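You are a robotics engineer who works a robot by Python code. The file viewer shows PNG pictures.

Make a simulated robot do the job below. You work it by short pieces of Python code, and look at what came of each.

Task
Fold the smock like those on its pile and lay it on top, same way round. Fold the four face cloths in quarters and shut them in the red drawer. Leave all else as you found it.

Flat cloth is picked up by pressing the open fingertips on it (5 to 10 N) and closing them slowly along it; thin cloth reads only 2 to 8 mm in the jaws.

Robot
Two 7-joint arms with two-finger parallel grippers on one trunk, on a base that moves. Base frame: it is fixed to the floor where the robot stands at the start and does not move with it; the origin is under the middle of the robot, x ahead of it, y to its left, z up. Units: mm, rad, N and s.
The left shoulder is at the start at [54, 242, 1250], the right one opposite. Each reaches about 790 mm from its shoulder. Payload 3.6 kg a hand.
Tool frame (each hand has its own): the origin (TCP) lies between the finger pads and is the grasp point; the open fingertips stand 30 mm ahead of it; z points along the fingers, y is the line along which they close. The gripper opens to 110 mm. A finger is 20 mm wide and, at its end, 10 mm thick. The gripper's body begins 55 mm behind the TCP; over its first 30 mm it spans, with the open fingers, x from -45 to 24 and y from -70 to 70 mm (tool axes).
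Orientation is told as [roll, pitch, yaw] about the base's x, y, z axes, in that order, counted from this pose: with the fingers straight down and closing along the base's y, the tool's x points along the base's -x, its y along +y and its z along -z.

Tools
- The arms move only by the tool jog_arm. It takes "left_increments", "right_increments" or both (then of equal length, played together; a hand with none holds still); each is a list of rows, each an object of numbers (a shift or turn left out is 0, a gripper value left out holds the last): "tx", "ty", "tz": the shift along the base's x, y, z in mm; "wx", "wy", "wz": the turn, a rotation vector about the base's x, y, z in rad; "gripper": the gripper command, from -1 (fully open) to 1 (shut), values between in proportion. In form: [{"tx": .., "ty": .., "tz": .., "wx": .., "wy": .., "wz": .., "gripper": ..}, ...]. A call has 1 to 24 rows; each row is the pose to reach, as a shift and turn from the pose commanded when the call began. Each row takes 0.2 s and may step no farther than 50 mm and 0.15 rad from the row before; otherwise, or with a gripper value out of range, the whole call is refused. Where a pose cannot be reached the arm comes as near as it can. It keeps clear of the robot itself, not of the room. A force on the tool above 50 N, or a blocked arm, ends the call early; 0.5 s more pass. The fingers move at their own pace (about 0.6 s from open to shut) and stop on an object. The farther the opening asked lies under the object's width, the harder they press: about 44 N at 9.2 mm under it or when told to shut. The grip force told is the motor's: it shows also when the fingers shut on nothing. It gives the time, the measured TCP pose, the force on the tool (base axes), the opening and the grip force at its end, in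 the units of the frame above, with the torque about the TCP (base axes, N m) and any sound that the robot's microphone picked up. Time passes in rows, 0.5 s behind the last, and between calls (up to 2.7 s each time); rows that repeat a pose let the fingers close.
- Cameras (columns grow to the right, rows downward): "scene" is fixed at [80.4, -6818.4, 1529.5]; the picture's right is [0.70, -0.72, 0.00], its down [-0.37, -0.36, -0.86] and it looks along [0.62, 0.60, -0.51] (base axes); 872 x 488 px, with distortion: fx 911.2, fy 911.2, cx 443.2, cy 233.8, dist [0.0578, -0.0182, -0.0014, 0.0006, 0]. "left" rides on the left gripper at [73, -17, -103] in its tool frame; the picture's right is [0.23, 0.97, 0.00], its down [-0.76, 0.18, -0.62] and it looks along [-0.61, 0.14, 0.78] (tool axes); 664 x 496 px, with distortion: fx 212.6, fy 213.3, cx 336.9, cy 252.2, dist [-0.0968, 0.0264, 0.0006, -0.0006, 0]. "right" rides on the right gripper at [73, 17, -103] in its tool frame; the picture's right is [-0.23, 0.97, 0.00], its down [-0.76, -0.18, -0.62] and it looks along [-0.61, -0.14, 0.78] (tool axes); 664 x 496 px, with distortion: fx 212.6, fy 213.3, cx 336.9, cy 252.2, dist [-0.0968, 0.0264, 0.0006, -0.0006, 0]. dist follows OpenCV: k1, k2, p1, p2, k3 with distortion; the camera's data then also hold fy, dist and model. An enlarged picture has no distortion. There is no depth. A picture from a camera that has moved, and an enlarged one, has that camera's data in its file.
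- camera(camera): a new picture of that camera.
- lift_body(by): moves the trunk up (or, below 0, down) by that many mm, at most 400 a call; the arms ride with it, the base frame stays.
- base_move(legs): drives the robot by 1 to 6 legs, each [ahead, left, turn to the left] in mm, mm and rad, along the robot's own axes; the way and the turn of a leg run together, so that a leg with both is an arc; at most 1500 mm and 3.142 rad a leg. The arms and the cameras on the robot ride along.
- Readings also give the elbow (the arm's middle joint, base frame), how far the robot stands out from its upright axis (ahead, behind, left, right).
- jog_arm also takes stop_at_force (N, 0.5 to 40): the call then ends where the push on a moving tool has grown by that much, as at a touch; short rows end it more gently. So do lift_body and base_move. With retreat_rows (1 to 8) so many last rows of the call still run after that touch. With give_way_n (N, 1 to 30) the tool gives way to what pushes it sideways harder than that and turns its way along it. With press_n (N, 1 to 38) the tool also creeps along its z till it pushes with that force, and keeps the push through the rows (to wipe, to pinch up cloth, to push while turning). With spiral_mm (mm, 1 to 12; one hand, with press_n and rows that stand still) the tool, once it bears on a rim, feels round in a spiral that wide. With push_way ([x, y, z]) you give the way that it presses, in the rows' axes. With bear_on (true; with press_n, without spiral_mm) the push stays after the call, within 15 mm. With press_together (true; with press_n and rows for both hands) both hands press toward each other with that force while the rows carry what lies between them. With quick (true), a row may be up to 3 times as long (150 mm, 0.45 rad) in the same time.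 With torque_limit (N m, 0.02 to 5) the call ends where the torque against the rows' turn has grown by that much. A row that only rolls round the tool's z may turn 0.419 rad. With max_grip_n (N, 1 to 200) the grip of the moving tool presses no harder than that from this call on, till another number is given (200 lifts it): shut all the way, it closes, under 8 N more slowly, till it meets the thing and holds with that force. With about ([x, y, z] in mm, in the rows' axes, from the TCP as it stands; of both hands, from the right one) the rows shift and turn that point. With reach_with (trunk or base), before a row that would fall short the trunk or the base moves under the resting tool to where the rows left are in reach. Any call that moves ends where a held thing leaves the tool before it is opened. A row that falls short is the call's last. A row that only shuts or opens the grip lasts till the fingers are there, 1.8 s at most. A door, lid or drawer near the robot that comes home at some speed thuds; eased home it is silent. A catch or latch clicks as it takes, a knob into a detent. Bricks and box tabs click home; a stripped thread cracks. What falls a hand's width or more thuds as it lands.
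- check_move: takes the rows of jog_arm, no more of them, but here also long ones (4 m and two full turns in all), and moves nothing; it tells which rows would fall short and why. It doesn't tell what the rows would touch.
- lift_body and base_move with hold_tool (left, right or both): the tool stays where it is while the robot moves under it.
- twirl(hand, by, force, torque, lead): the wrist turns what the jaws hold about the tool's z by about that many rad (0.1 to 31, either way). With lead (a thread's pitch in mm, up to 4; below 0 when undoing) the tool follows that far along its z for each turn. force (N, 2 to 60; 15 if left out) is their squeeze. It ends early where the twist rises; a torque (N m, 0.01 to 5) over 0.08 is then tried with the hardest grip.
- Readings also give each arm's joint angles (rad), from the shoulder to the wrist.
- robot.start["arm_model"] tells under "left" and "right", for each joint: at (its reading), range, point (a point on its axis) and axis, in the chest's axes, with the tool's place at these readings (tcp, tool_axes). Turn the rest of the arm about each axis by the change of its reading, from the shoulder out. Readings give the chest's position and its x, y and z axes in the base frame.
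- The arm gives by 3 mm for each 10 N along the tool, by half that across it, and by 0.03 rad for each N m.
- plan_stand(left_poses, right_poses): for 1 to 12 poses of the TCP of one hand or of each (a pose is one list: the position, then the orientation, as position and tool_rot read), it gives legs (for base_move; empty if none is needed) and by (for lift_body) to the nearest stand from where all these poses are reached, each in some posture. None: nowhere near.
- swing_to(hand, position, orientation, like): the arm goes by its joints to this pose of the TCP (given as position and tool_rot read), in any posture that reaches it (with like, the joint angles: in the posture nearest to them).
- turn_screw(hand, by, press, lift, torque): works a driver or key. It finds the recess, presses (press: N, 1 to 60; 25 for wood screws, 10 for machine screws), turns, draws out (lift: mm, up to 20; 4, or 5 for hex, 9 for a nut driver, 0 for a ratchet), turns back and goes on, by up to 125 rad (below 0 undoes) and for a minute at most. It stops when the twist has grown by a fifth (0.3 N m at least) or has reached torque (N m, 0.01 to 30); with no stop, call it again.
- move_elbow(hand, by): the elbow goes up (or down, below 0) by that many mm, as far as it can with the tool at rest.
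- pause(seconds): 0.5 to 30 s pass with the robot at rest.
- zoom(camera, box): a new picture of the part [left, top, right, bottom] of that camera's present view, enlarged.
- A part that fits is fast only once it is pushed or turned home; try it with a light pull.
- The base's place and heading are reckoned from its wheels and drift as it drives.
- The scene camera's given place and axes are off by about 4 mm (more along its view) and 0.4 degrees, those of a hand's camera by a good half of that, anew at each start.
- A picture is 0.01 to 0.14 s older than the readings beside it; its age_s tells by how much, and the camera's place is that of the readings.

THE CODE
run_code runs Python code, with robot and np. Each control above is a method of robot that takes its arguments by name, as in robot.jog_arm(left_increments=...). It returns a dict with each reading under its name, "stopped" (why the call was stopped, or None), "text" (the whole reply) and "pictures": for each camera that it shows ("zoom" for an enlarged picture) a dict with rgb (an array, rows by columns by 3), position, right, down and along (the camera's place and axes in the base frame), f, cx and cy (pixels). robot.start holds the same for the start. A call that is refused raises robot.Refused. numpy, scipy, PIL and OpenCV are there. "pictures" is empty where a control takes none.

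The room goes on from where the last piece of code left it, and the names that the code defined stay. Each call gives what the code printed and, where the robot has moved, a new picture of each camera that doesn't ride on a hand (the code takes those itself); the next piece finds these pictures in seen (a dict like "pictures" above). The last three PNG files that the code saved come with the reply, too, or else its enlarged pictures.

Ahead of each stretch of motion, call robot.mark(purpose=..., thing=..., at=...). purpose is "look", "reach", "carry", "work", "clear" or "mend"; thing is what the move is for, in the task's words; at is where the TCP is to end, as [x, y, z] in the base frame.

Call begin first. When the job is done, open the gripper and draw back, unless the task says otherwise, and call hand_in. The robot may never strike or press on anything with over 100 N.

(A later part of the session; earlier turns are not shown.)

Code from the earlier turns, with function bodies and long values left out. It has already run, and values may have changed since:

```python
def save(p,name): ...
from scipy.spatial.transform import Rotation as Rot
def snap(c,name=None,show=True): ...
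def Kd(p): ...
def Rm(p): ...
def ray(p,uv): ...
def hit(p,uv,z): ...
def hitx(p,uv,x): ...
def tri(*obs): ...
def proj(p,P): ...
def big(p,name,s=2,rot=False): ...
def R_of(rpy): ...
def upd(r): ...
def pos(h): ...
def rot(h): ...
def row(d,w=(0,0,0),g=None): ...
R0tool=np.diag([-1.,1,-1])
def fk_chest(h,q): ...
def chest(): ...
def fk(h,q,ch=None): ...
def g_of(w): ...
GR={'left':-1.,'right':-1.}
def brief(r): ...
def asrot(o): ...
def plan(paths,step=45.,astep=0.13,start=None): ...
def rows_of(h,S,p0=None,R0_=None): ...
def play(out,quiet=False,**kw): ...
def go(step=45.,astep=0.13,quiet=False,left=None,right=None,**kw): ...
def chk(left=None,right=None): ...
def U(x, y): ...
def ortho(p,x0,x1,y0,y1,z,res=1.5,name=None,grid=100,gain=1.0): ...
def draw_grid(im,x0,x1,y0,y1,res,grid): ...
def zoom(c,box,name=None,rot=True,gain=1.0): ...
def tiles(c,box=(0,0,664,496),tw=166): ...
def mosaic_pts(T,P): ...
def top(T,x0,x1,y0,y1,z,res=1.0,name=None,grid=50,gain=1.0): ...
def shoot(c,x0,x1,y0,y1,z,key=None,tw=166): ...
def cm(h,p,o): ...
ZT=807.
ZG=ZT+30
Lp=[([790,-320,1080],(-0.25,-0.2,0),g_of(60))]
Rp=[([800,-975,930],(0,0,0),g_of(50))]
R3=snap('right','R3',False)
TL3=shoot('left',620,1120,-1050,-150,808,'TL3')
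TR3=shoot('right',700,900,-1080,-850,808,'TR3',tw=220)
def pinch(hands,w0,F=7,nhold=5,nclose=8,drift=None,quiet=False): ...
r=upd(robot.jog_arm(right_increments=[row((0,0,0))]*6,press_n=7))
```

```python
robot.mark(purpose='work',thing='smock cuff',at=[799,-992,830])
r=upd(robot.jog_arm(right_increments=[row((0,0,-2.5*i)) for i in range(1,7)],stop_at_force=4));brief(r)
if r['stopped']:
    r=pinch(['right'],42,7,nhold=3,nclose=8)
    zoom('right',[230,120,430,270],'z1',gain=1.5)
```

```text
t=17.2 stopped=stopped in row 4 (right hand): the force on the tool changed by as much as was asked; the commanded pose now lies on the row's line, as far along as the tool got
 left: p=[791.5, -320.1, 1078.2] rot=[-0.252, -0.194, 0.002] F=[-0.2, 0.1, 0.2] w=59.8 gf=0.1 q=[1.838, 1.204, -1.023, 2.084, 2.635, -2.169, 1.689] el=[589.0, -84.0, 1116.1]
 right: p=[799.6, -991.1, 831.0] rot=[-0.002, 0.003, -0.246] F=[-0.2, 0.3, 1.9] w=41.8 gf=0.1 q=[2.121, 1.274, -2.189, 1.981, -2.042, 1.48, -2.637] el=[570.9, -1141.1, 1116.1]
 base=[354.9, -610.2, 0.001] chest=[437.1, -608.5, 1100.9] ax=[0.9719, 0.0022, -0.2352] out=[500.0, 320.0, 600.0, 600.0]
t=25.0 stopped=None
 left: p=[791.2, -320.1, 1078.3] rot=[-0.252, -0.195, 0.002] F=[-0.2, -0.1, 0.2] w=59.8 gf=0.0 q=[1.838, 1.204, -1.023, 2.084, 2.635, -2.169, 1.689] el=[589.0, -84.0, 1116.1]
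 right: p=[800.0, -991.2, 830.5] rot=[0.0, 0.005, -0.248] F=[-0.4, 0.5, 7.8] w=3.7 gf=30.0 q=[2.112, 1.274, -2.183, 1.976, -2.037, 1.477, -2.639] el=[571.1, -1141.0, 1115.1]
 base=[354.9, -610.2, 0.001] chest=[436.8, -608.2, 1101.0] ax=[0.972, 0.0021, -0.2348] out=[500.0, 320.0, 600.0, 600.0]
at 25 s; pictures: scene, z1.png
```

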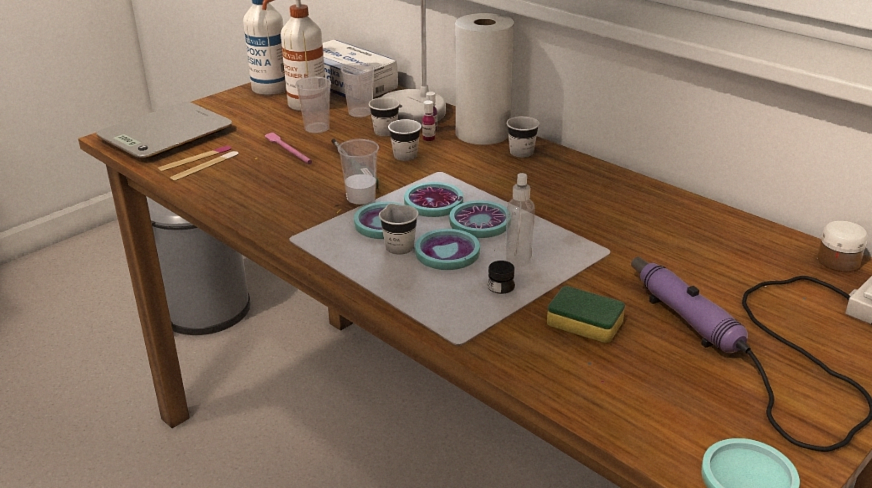

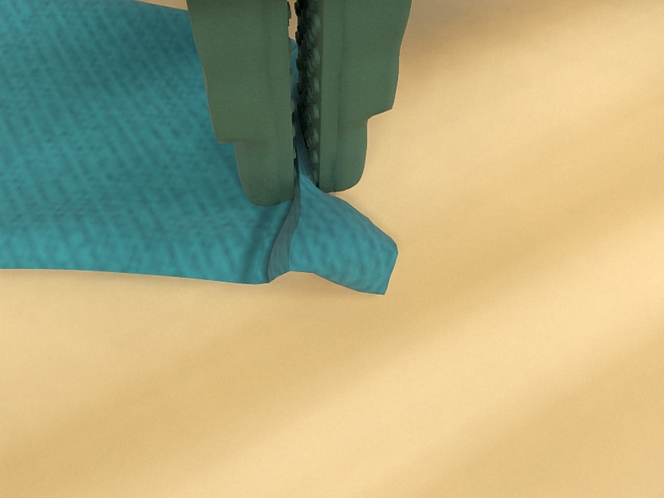

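```python
ZG=831.;ZT=803.
def tcp_for(tip,o):
    "TCP so that the fingertip (30 mm ahead) is at tip"
    R=asrot(o).as_matrix()@R0tool
    return np.array(tip,float)-30*R[:,2]
def tip_of(h):
    return pos(h)+30*(rot(h).as_matrix()@R0tool)[:,2]
def arc(a,b,H,o0,o1,n=10,pw=1.0):
    a=np.array(a,float);b=np.array(b,float);o0=asrot(o0);o1=asrot(o1);dv=(o1*o0.inv()).as_rotvec();W=[]
    for i in range(1,n+1):
        th=np.pi*i/n;s=(1-np.cos(th))/2
        tp=a+(b-a)*s;tp[2]+=H*np.sin(th)**pw if i<n else 0
        o=Rot.from_rotvec(dv*s)*o0
        W.append((tcp_for(tp,o),o))
    return W
W=arc(tip_of('right'),(754,-579,815),125,rot('right'),(-0.5,0,0.1),n=14)
t=chk(right=W)
if 'fall short' in t:
    W=arc(tip_of('right'),(754,-579,815),125,rot('right'),(-0.5,0,-0.1),n=14);t=chk(right=W)
if 'fall short' not in t:
    robot.mark(purpose='work',thing='smock sleeve',at=list(W[-1][0]))
    r=go(right=W,step=48)
    L5=snap('left','L5',False);R5=snap('right','R5',False)
    big(L5,'a.png',1.5,True);big(R5,'b.png',1.5,True)
```

```text
every row is in reach
t=28.3 stopped=None
 left: p=[791.7, -320.3, 1078.3] rot=[-0.252, -0.194, 0.0] F=[-0.3, 0.3, 0.3] w=59.8 gf=0.2 q=[1.843, 1.204, -1.023, 2.082, 2.641, -2.173, 1.693] el=[590.1, -83.9, 1114.8]
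 right: p=[751.2, -564.8, 838.3] rot=[-0.499, 0.001, 0.1] F=[0.3, -0.6, 0.0] w=3.7 gf=28.9 q=[1.988, -0.297, -2.032, 1.494, -1.946, 1.925, -2.175] el=[744.9, -733.0, 1135.0]
 base=[354.9, -610.2, 0.001] chest=[437.5, -608.4, 1100.1] ax=[0.9717, 0.0021, -0.2363] out=[470.0, 320.0, 600.0, 310.0]
at 28 s; pictures: scene, a.png, b.png
```

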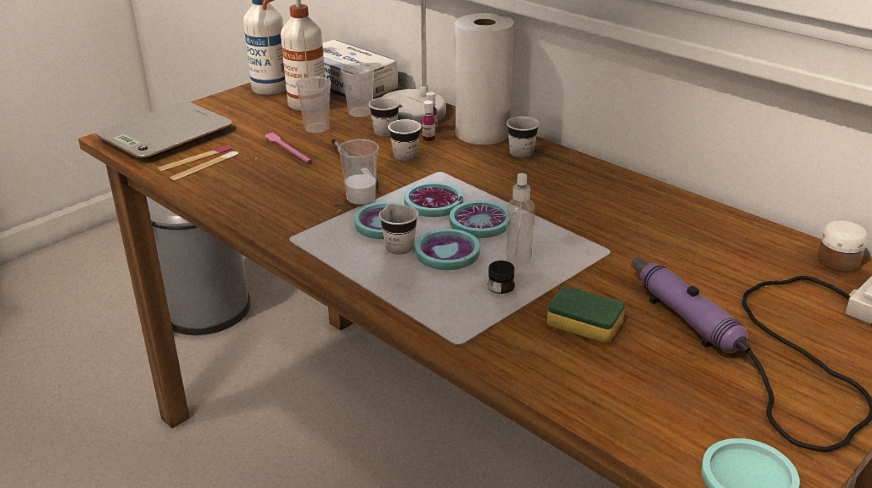

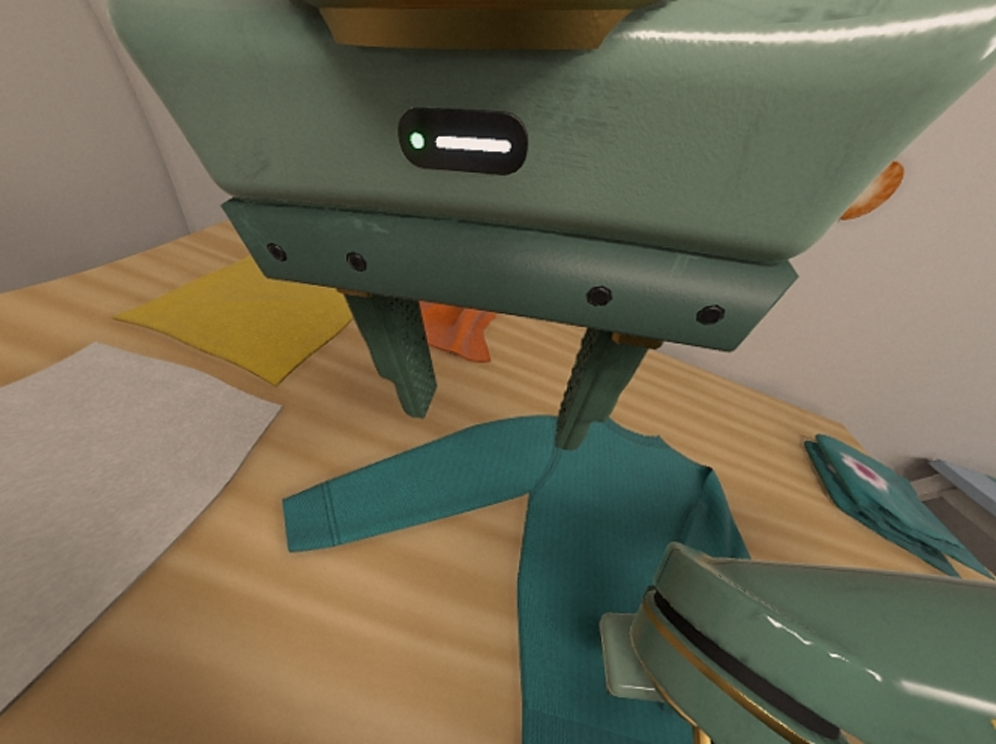

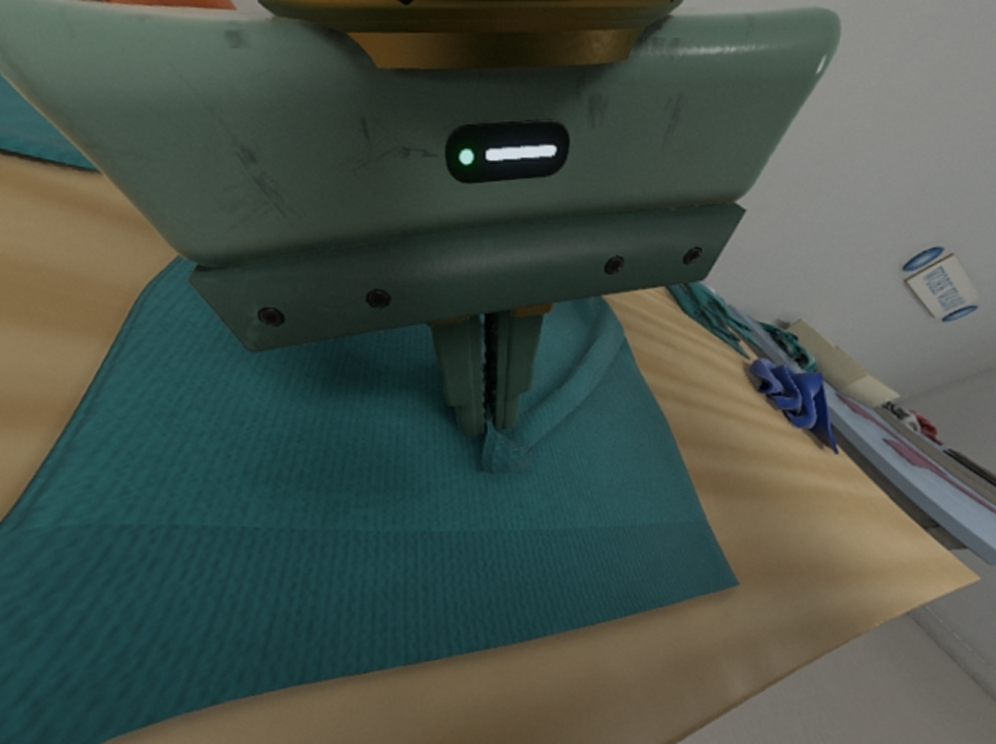

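```python
robot.mark(purpose='clear',thing='smock sleeve',at=[820,-760,1060])
p=pos('right')
r=go(right=[(p,None,g_of(30)),(p+[-5,12,14],None,g_of(36)),(p+[0,10,60],(-0.4,0,0),g_of(42))],quiet=True)
robot.mark(purpose='reach',thing='smock cuff',at=[800,-205,920])
Lp=[([800,-205,925],(0,0,0.25),g_of(42))]
Rp=[([830,-740,1060],(0.15,-0.1,-0.1),g_of(42))]
t=chk(left=Lp,right=Rp)
r=go(left=Lp,right=Rp)
TR6=shoot('right',620,1120,-850,-150,805,'TR6')
top(TR6,600,1150,-900,-100,806,0.7,'a.png',50,1.5)
TL6=shoot('left',700,900,-330,-120,805,'TL6',tw=220)
top(TL6,680,920,-360,-80,804,0.3,'b.png',20,1.2)
```

```text
every row is in reach
t=31.7 stopped=None
 left: p=[799.8, -205.3, 924.4] rot=[0.004, 0.0, 0.248] F=[0.2, 0.2, 0.3] w=42.2 gf=0.1 q=[1.513, 1.354, -1.176, 1.974, 2.265, -2.093, 1.566] el=[547.1, -68.0, 1080.2]
 right: p=[830.8, -740.7, 1060.3] rot=[0.157, -0.105, -0.096] F=[-0.4, 0.7, 0.0] w=42.5 gf=0.1 q=[2.26, 0.703, -1.63, 1.929, -1.792, 1.801, -2.379] el=[689.0, -1028.9, 1208.1]
 base=[354.9, -610.2, 0.001] chest=[437.2, -608.6, 1101.2] ax=[0.9719, 0.0022, -0.2353] out=[520.0, 320.0, 610.0, 480.0]
at 32 s; pictures: scene, a.png, b.png
```

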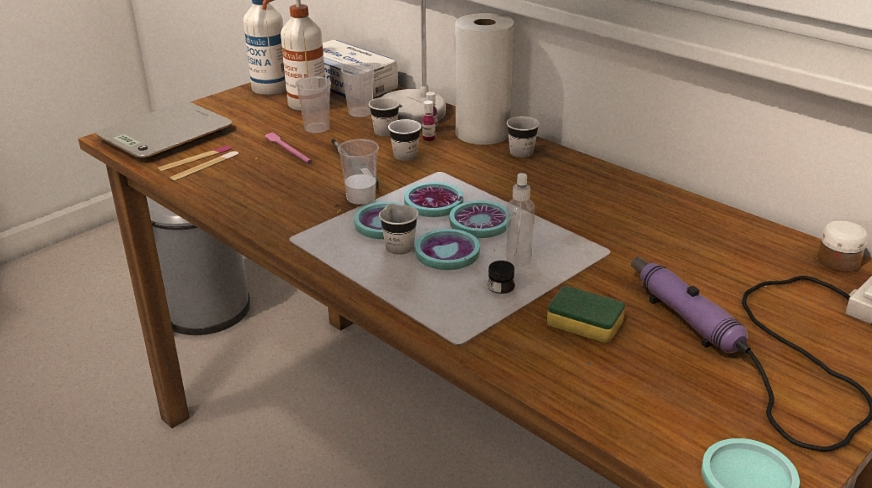

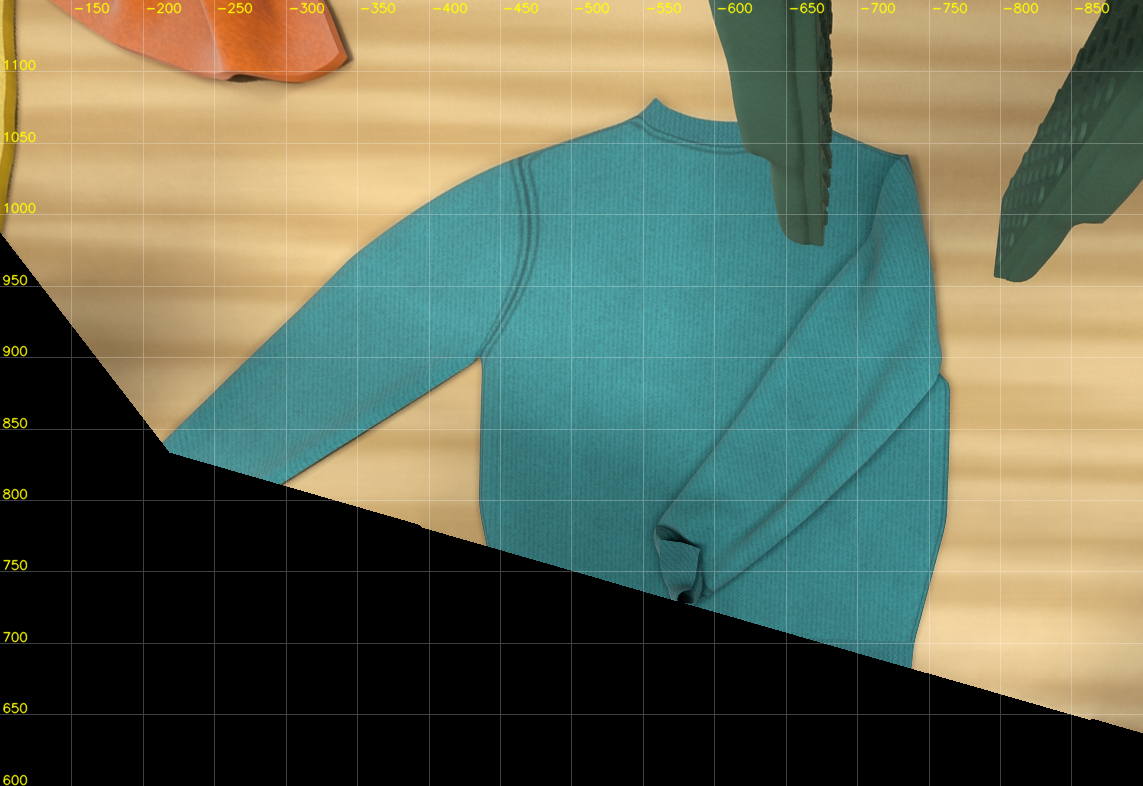

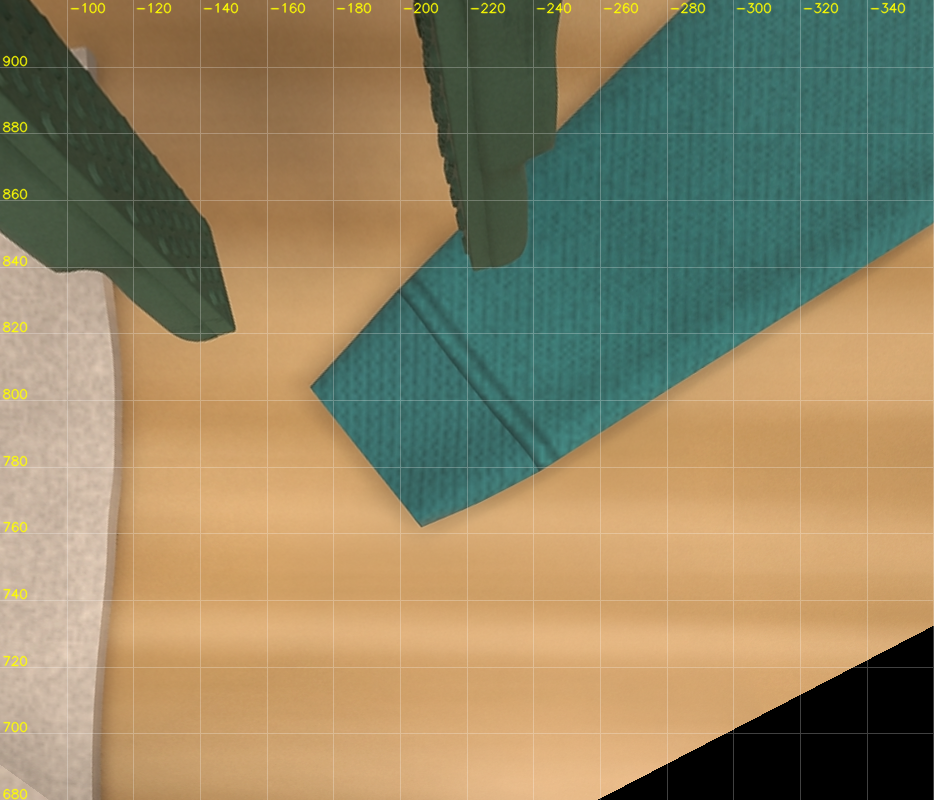

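```python
def touch(hands,F=4,depth=14):
    r=upd(robot.jog_arm(**{h+'_increments':[row((0,0,-depth*i/5)) for i in range(1,6)] for h in hands},stop_at_force=F))
    return r
robot.mark(purpose='reach',thing='smock cuff',at=[791,-200,831])
r=go(left=[([791,-200,850],(0,0,0.70),g_of(30)),([791,-200,837],(0,0,0.70),g_of(30))],step=30,quiet=True)
robot.mark(purpose='work',thing='smock cuff',at=[791,-200,831])
r=touch(['left']);brief(r)
zoom('left',[230,120,430,270],'z0',gain=1.2)
if r['stopped']:
    r=pinch(['left'],30,7,nhold=3,nclose=4)
    zoom('left',[230,120,430,270],'z1',gain=1.2)
```

```text
t=34.4 stopped=stopped in row 4 (left hand): the force on the tool changed by as much as was asked; the commanded pose now lies on the row's line, as far along as the tool got
 left: p=[791.6, -200.3, 832.0] rot=[0.0, 0.0, 0.698] F=[0.0, 0.2, 2.3] w=29.9 gf=0.1 q=[1.311, 1.372, -1.255, 1.965, 1.951, -1.742, 1.819] el=[536.8, -65.8, 1062.1]
 right: p=[830.5, -740.6, 1060.0] rot=[0.154, -0.105, -0.097] F=[-0.3, 0.2, 0.0] w=42.5 gf=0.1 q=[2.262, 0.7, -1.632, 1.927, -1.794, 1.803, -2.379] el=[689.0, -1028.9, 1208.1]
 base=[354.9, -610.2, 0.001] chest=[436.9, -608.7, 1101.2] ax=[0.972, 0.0022, -0.235] out=[520.0, 320.0, 610.0, 480.0]
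t=41.8 stopped=None
 left: p=[791.1, -200.7, 831.7] rot=[-0.005, -0.002, 0.696] F=[0.0, -0.6, 6.6] w=3.4 gf=43.9 q=[1.306, 1.375, -1.251, 1.969, 1.946, -1.731, 1.813] el=[536.0, -66.0, 1062.0]
 right: p=[830.4, -740.8, 1060.1] rot=[0.154, -0.105, -0.097] F=[0.0, 0.3, 0.2] w=42.5 gf=0.0 q=[2.262, 0.7, -1.632, 1.927, -1.794, 1.803, -2.379] el=[689.0, -1028.9, 1208.1]
 base=[354.9, -610.2, 0.001] chest=[436.9, -608.9, 1101.2] ax=[0.972, 0.0022, -0.2349] out=[520.0, 320.0, 610.0, 480.0]
at 42 s; pictures: scene, z0.png, z1.png
```

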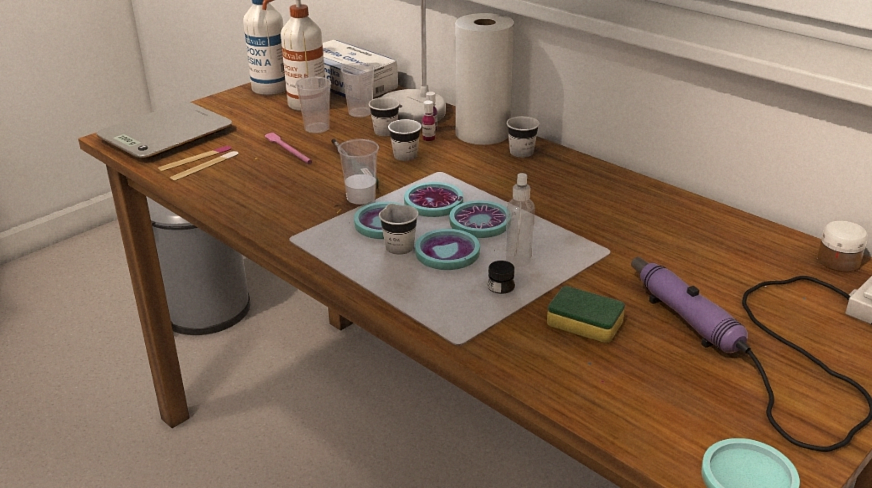

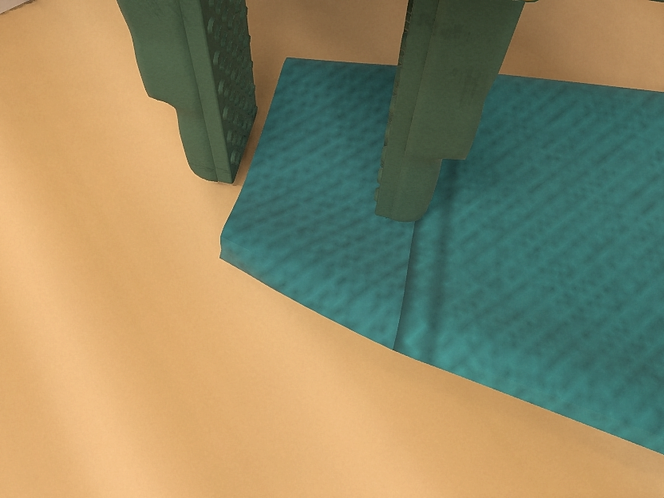

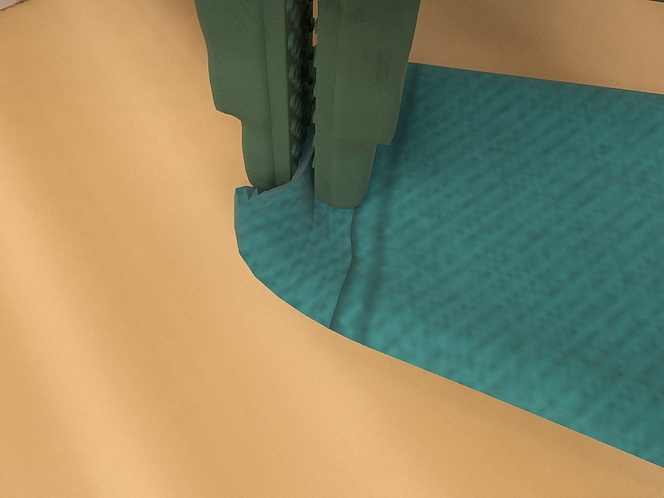

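```python
def lin(h,p,o,n):
    p0,R0_=pos(h),rot(h);dv=(asrot(o)*R0_.inv()).as_rotvec()
    return [(p0+(np.array(p,float)-p0)*(i/n),Rot.from_rotvec(dv*i/n)*R0_) for i in range(1,n+1)]
for fin in [(0.55,0,-0.95),(0.4,0,-0.8),(0.3,0,-0.6)]:
    W=arc(tip_of('left'),(741,-605,815),125,rot('left'),fin,n=15)
    Rp=lin('right',(860,-860,1050),(0.3,-0.05,-0.1),15)
    t=chk(left=W,right=Rp)
    if 'fall short' not in t: break
if 'fall short' not in t:
    robot.mark(purpose='work',thing='smock sleeve',at=list(W[-1][0]))
    r=go(left=W,right=Rp,step=48,astep=0.149)
    L5=snap('left','L5',False);R5=snap('right','R5',False)
    big(L5,'a.png',1.5,True);big(R5,'b.png',1.5,True)
```

```text
every row is in reach
t=46.3 stopped=None
 left: p=[728.0, -613.7, 838.4] rot=[0.552, -0.003, -0.944] F=[-0.3, 0.6, 1.2] w=3.4 gf=43.9 q=[1.724, -0.066, -1.84, 2.005, 2.061, -2.393, 2.049] el=[763.0, -414.8, 1063.9]
 right: p=[860.3, -860.1, 1049.8] rot=[0.297, -0.051, -0.101] F=[-0.6, 0.5, 0.3] w=42.5 gf=0.1 q=[2.213, 1.016, -1.663, 1.813, -1.726, 1.808, -2.791] el=[632.1, -1100.0, 1169.1]
 base=[354.9, -610.2, 0.001] chest=[437.1, -608.6, 1101.2] ax=[0.972, 0.0022, -0.2351] out=[550.0, 320.0, 300.0, 560.0]
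at 47 s; pictures: scene, a.png, b.png
```

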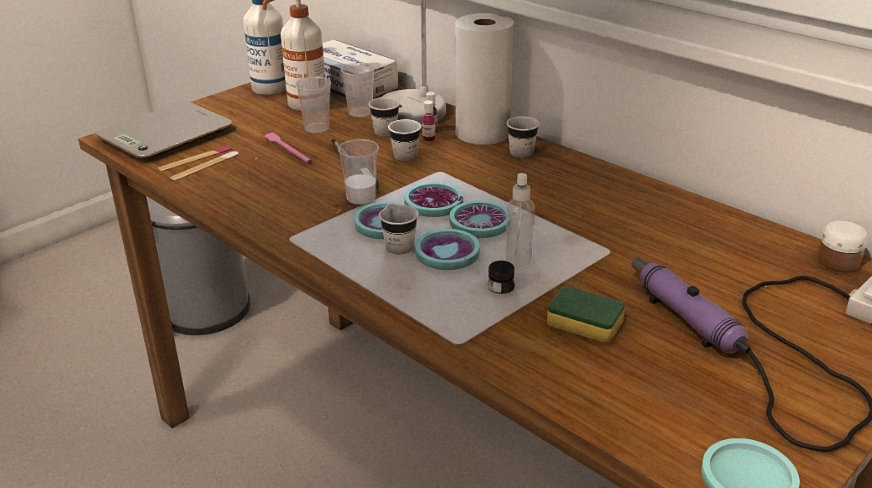

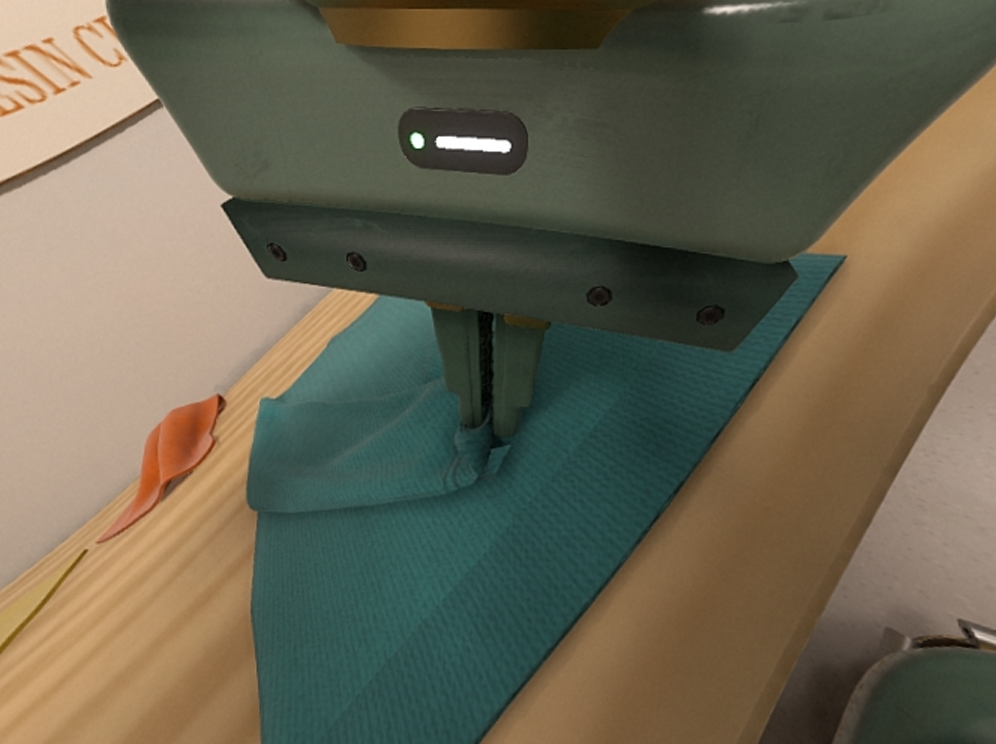

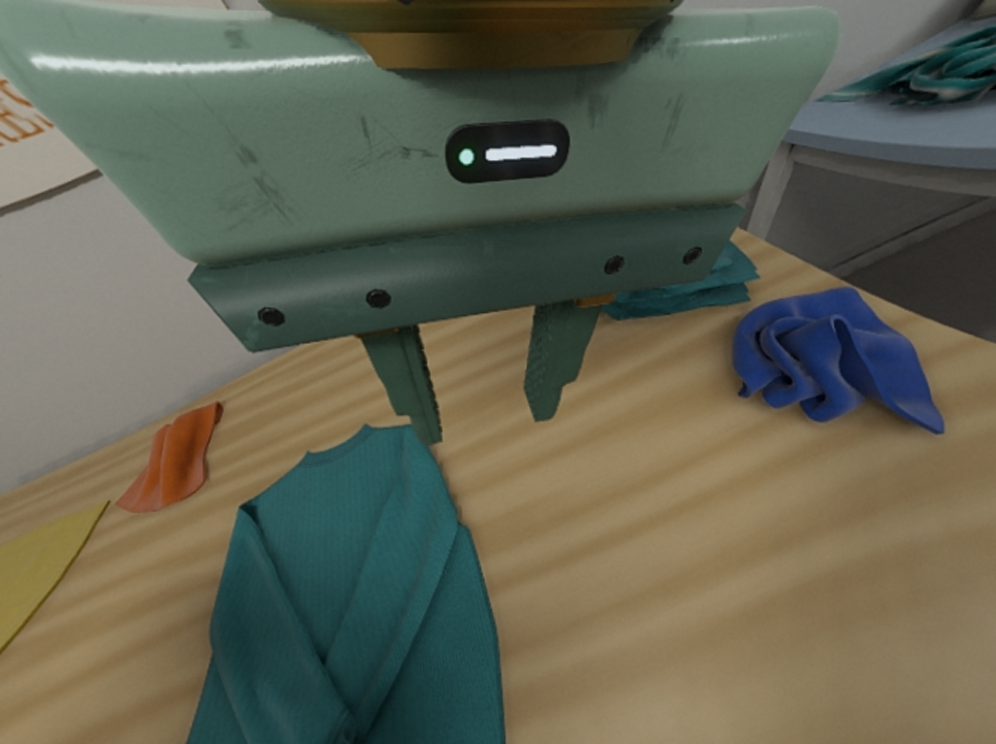

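```python
robot.mark(purpose='clear',thing='smock sleeve',at=[715,-625,900])
p=pos('left');d=np.array([-0.83,-0.55,0])
r=go(left=[(p,None,g_of(26)),(p+d*14+[0,0,10],None,g_of(32)),(p+d*15+[0,0,60],(0.4,0,-0.7),g_of(32))],quiet=True)
Lp=[([705,-690,935],(0,0,0),g_of(32))]
Rp=[([1005,-745,945],(0,-0.1,-0.05),g_of(34))]
t=chk(left=Lp+[([682,-725,832],(0,0,0)),([682,-680,870],(0,0,0)),([682,-630,840],(-0.3,0,0))],right=Rp+[([1018,-728,832],(0,0,0)),([1018,-680,870],(0,0,0)),([1018,-630,840],(-0.3,0,0))])
t=chk(left=Lp,right=Rp)
if 'fall short' not in t:
    robot.mark(purpose='reach',thing='smock side',at=[1005,-745,945])
    r=go(left=Lp,right=Rp)
    TR7=shoot('right',860,1120,-820,-400,805,'TR7',tw=220)
    top(TR7,850,1130,-830,-400,804,0.4,'a.png',20,1.6)
    TL7=shoot('left',620,860,-820,-400,805,'TL7',tw=220)
    top(TL7,600,880,-830,-400,803,0.4,'b.png',20,1.3)
```

```text
right hand would fall short: row 4 (row 4: joint 7 at its end (1 is at the shoulder); short by 58.0 mm and 0.279 rad; the last pose is in reach with the trunk moved by -200.0 mm; with reach_with the robot looks for a place from which the rows are in reach)
every row is in reach
t=50.6 stopped=None
 left: p=[706.1, -689.0, 935.0] rot=[0.006, 0.002, 0.002] F=[0.1, 0.4, 0.1] w=31.6 gf=0.1 q=[1.854, -0.038, -1.517, 1.843, 2.279, -1.972, 2.531] el=[766.0, -407.0, 1112.9]
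 right: p=[1004.5, -743.9, 944.9] rot=[0.007, -0.098, -0.051] F=[0.2, 0.0, 0.2] w=33.7 gf=0.1 q=[2.011, 0.323, -1.824, 1.115, -1.901, 1.702, -2.841] el=[757.0, -922.1, 1151.1]
 base=[354.9, -610.2, 0.001] chest=[437.5, -608.6, 1101.0] ax=[0.9718, 0.0022, -0.2356] out=[690.0, 320.0, 300.0, 390.0]
at 51 s; pictures: scene, a.png, b.png
```

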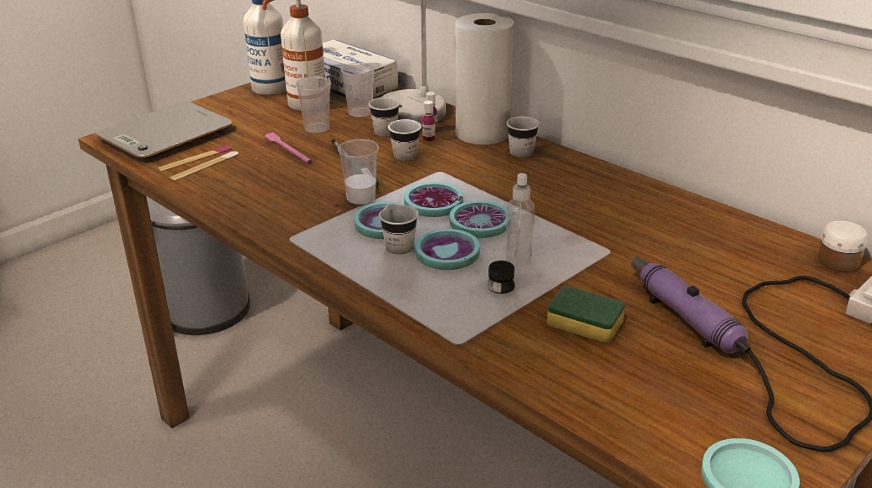

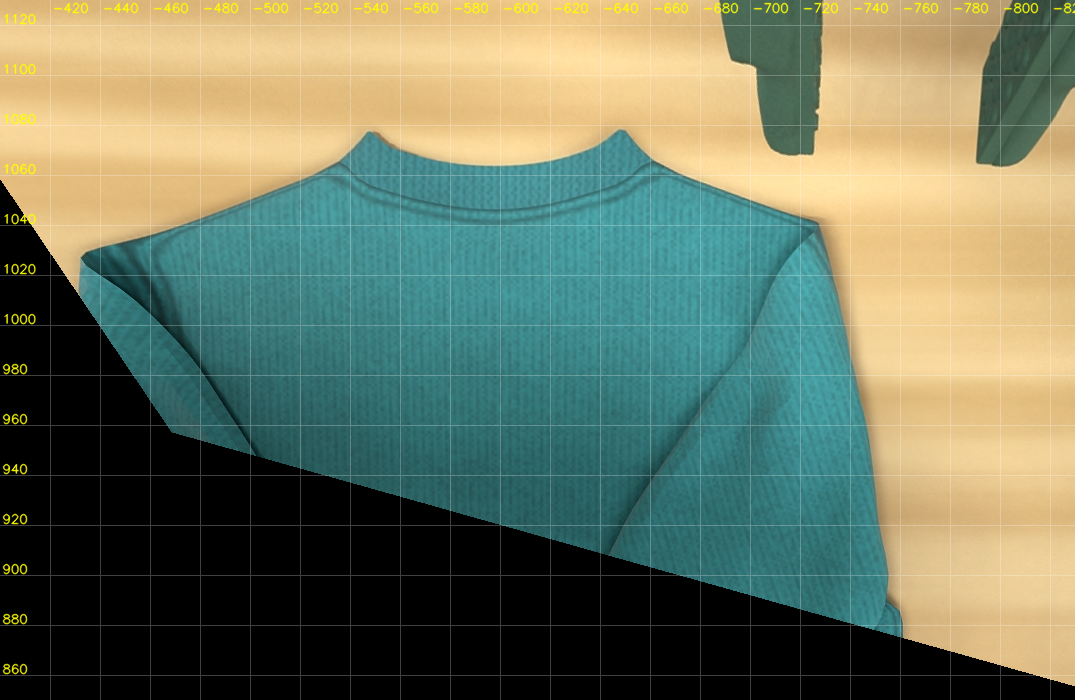

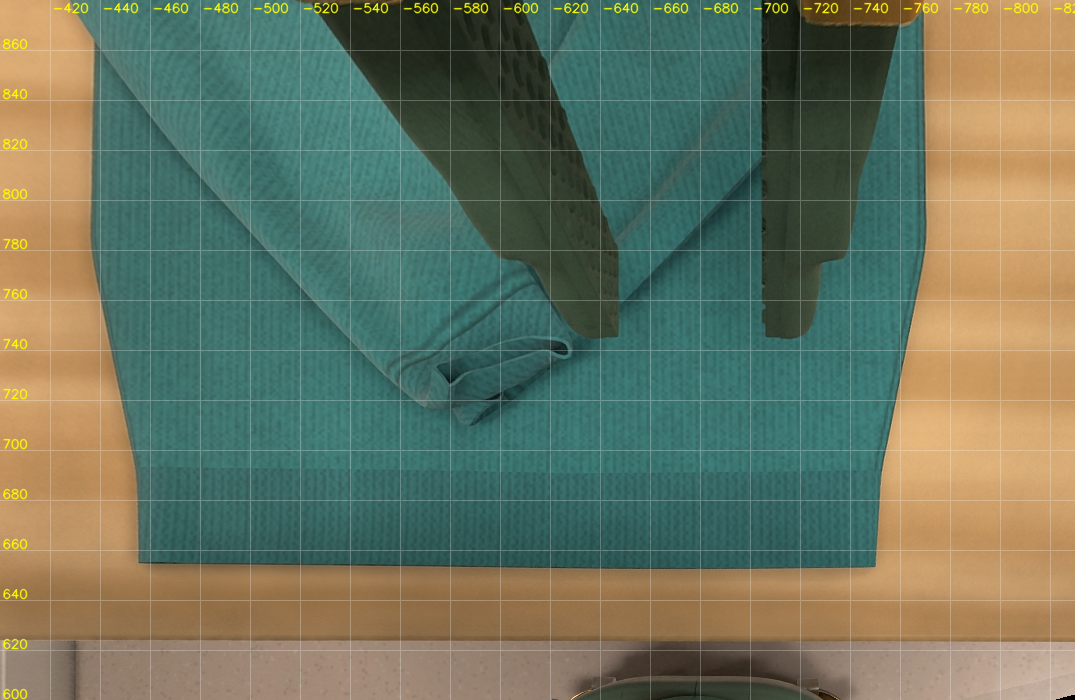

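```python
Lp=[([688,-739,855],(0,0,0),g_of(30)),([688,-739,835],(0,0,0),g_of(30))]
Rp=[([958,-734,858],(0,0,-0.1),g_of(30)),([958,-734,836],(0,0,-0.1),g_of(30))]
t=chk(left=Lp+[([686,-690,870],(0,0,0)),([686,-650,838],(-0.35,0,0))],right=Rp+[([960,-690,870],(0,0,-0.1)),([960,-650,838],(-0.35,0,-0.1))])
t=chk(left=Lp,right=Rp)
if 'fall short' not in t:
    robot.mark(purpose='reach',thing='smock side',at=[958,-734,833])
    r=go(left=Lp,right=Rp,step=30,quiet=True)
    robot.mark(purpose='work',thing='smock side',at=[958,-720,831])
    r=pinch(['left','right'],30,7,nhold=7,nclose=7,drift={'left':(0,12,0),'right':(1,12,0)})
    zoom('left',[230,120,430,270],'z0',gain=1.3);zoom('right',[230,120,430,270],'z1',gain=1.6)
```

```text
every row is in reach
every row is in reach
t=55.5 stopped=None
 left: p=[687.0, -728.6, 834.0] rot=[-0.005, -0.009, -0.002] F=[1.2, -1.9, 7.5] w=4.4 gf=9.3 q=[1.607, -0.164, -1.653, 1.731, 1.962, -1.885, 2.505] el=[751.9, -446.2, 1035.1]
 right: p=[959.1, -723.0, 831.4] rot=[-0.009, 0.0, -0.101] F=[-0.4, -2.2, 7.8] w=5.1 gf=5.8 q=[1.815, 0.319, -1.848, 1.225, -1.939, 1.576, -2.609] el=[762.0, -921.0, 1092.1]
 base=[354.9, -610.2, 0.001] chest=[436.4, -608.8, 1101.4] ax=[0.9722, 0.0021, -0.2342] out=[660.0, 320.0, 300.0, 390.0]
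at 56 s; pictures: scene, z0.png, z1.png
```

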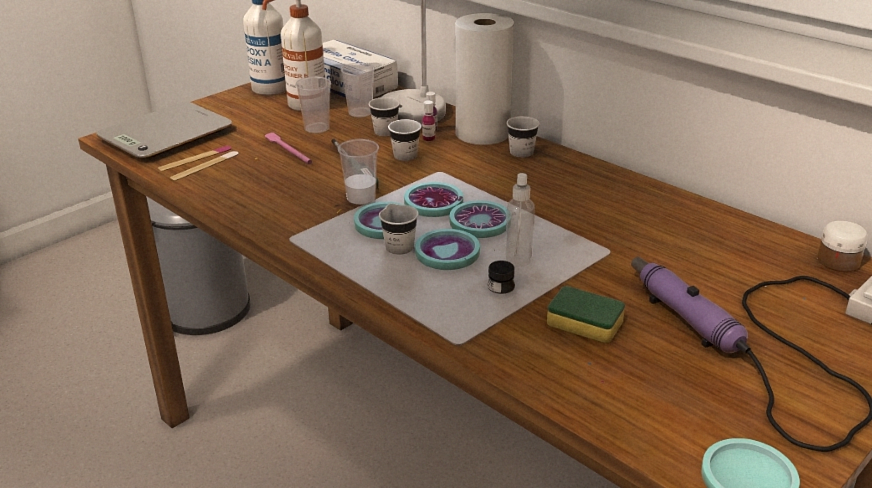

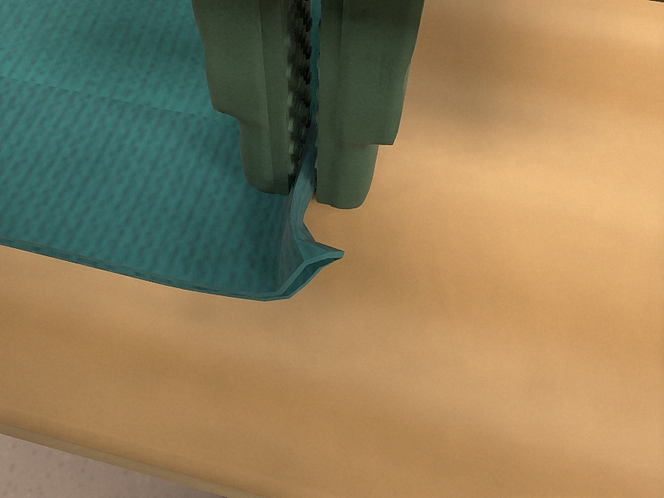

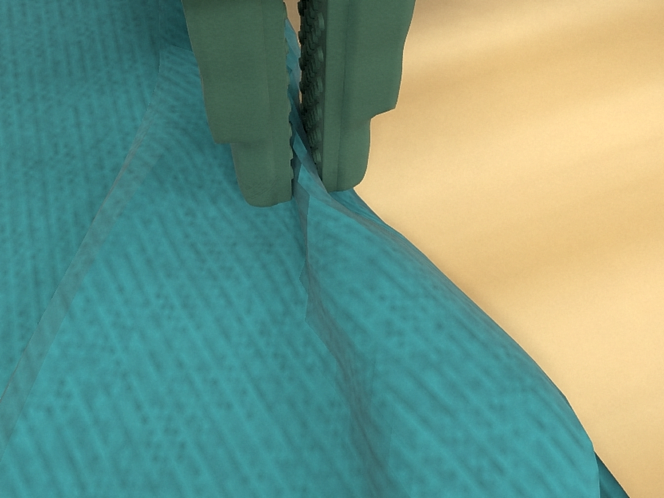

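```python
def T_(tip,o,g=None): return (tcp_for(tip,o),o,g)
robot.mark(purpose='work',thing='smock side',at=[962,-660,865])
Lp=[(pos('left'),None,1),T_((686,-722,825),(0,0,0)),T_((684,-700,850),(-0.1,0,0)),T_((683,-672,852),(-0.25,0,0))]
Rp=[(pos('right'),None,1),T_((960,-718,825),(0,0,-0.1)),T_((962,-698,850),(-0.1,0,-0.1)),T_((963,-670,852),(-0.25,0,-0.1))]
r=go(left=Lp,right=Rp,step=15)
L5=snap('left','L5',False);R5=snap('right','R5',False)
big(L5,'a.png',1.5,True);big(R5,'b.png',1.5,True)
```

```text
t=57.8 stopped=None
 left: p=[683.8, -663.6, 878.9] rot=[-0.25, 0.004, 0.002] F=[0.9, -0.3, 0.1] w=4.4 gf=8.7 q=[1.578, 0.176, -1.503, 2.14, 1.861, -1.785, 2.496] el=[760.0, -339.9, 1027.0]
 right: p=[963.6, -662.4, 878.0] rot=[-0.246, 0.003, -0.098] F=[-0.6, -0.1, -0.3] w=5.1 gf=5.1 q=[1.932, -0.024, -1.984, 0.922, -1.934, 1.854, -2.735] el=[767.0, -814.9, 1123.2]
 base=[354.9, -610.2, 0.001] chest=[437.7, -608.5, 1101.0] ax=[0.9719, 0.0021, -0.2355] out=[670.0, 320.0, 330.0, 300.0]
at 58 s; pictures: scene, a.png, b.png
```

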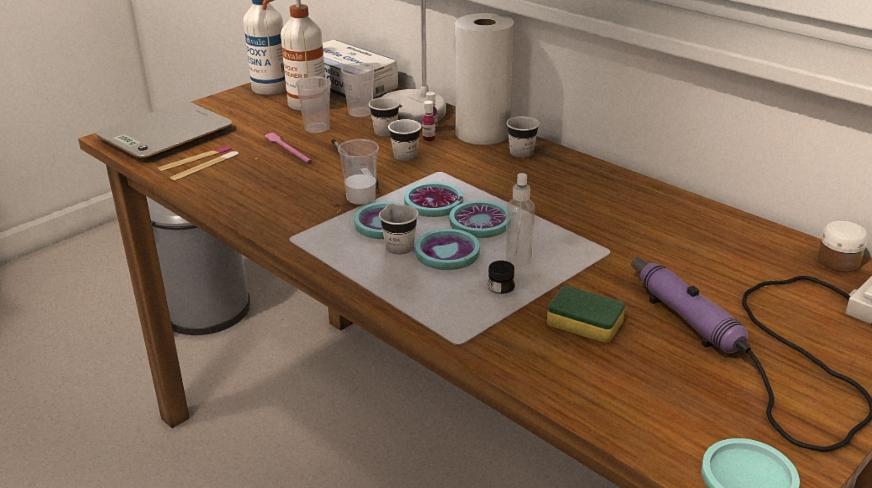

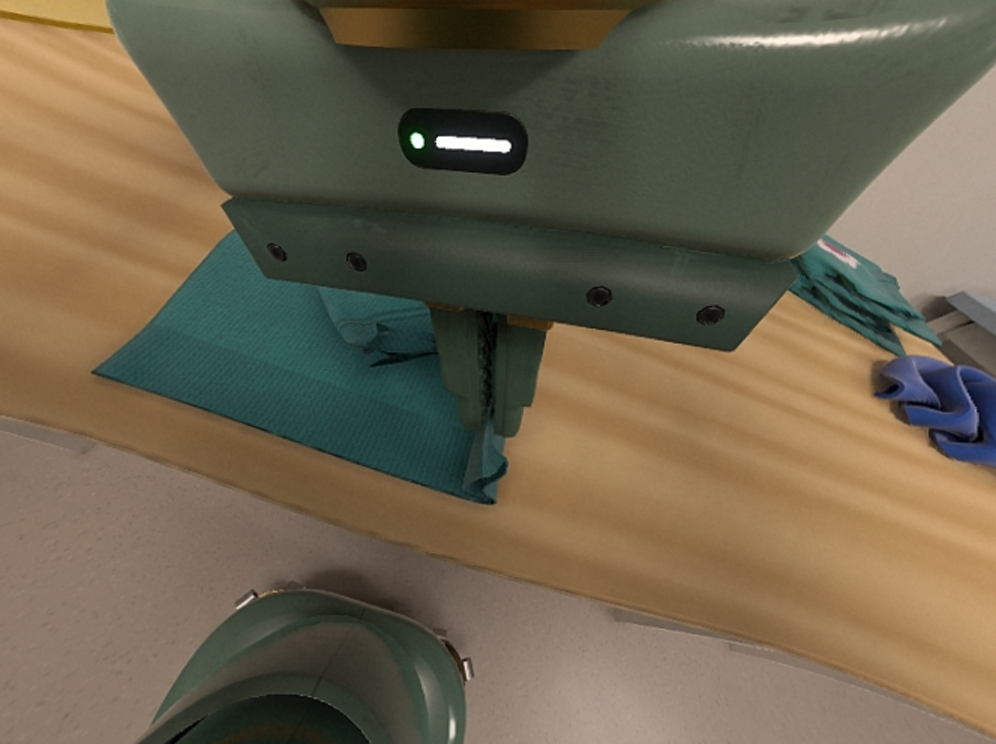

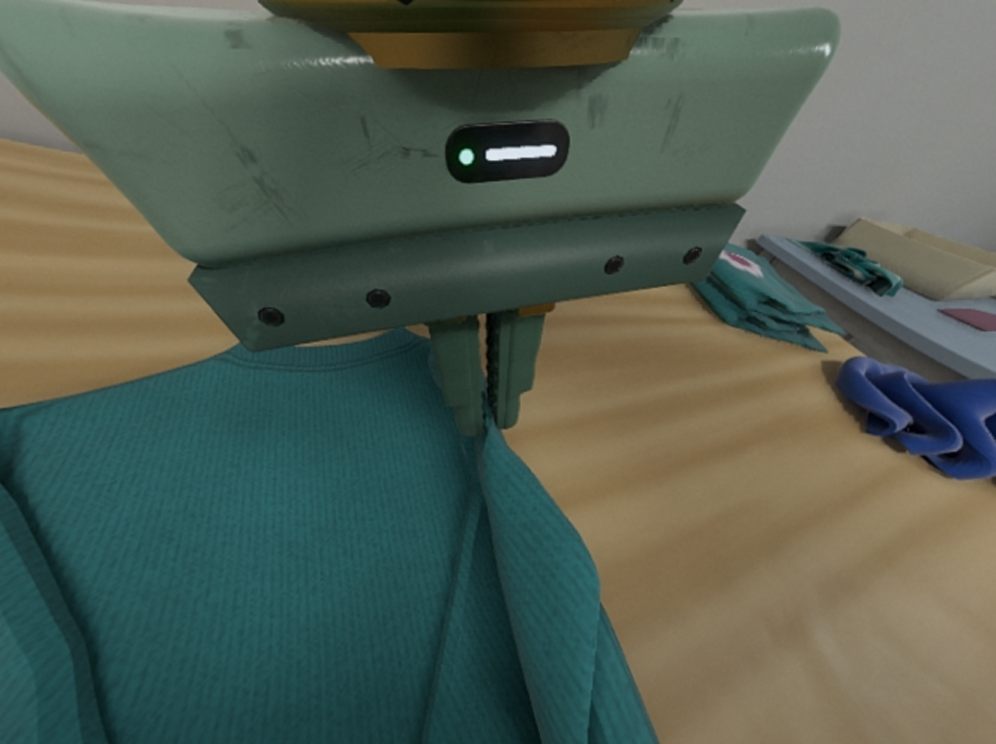

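```python
Lp=[T_((683,-660,838),(-0.4,0,0)),T_((684,-656,812),(-0.55,0,0))]
Rp=[T_((963,-658,838),(-0.4,0,-0.1)),T_((962,-655,813),(-0.55,0,-0.1))]
t=chk(left=Lp,right=Rp)
if 'fall short' in t:
    Lp=[T_((683,-660,838),(-0.35,0,0)),T_((684,-656,812),(-0.45,0,0))]
    Rp=[T_((963,-658,838),(-0.3,0,-0.1)),T_((962,-655,813),(-0.35,0,-0.15))]
    t=chk(left=Lp,right=Rp)
if 'fall short' not in t:
    robot.mark(purpose='work',thing='smock side',at=list(Rp[-1][0]))
    r=go(left=Lp,right=Rp,step=15)
    L5=snap('left','L5',False);R5=snap('right','R5',False)
    big(L5,'a.png',1.5,True);big(R5,'b.png',1.5,True)
```

```text
right hand would fall short: row 2 (row 2: joint 2, 7 at its end (1 is at the shoulder); short by 9.0 mm and 0.052 rad; the last pose is in reach with the trunk moved by -150.0 mm; with reach_with the robot looks for a place from which the rows are in reach)
every row is in reach
t=59.3 stopped=None
 left: p=[683.6, -642.7, 838.0] rot=[-0.446, 0.0, -0.005] F=[0.9, 0.1, 0.6] w=4.4 gf=8.1 q=[1.306, 0.375, -1.447, 2.253, 1.55, -1.635, 2.281] el=[720.9, -279.1, 954.9]
 right: p=[963.0, -645.1, 841.0] rot=[-0.345, -0.005, -0.146] F=[-0.5, -0.1, 0.4] w=5.1 gf=4.9 q=[1.836, -0.194, -2.073, 0.679, -1.96, 1.902, -2.77] el=[757.9, -764.0, 1091.0]
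 base=[354.9, -610.2, 0.001] chest=[437.6, -608.8, 1101.0] ax=[0.9719, 0.0022, -0.2354] out=[670.0, 320.0, 390.0, 300.0]
at 59 s; pictures: scene, a.png, b.png
```

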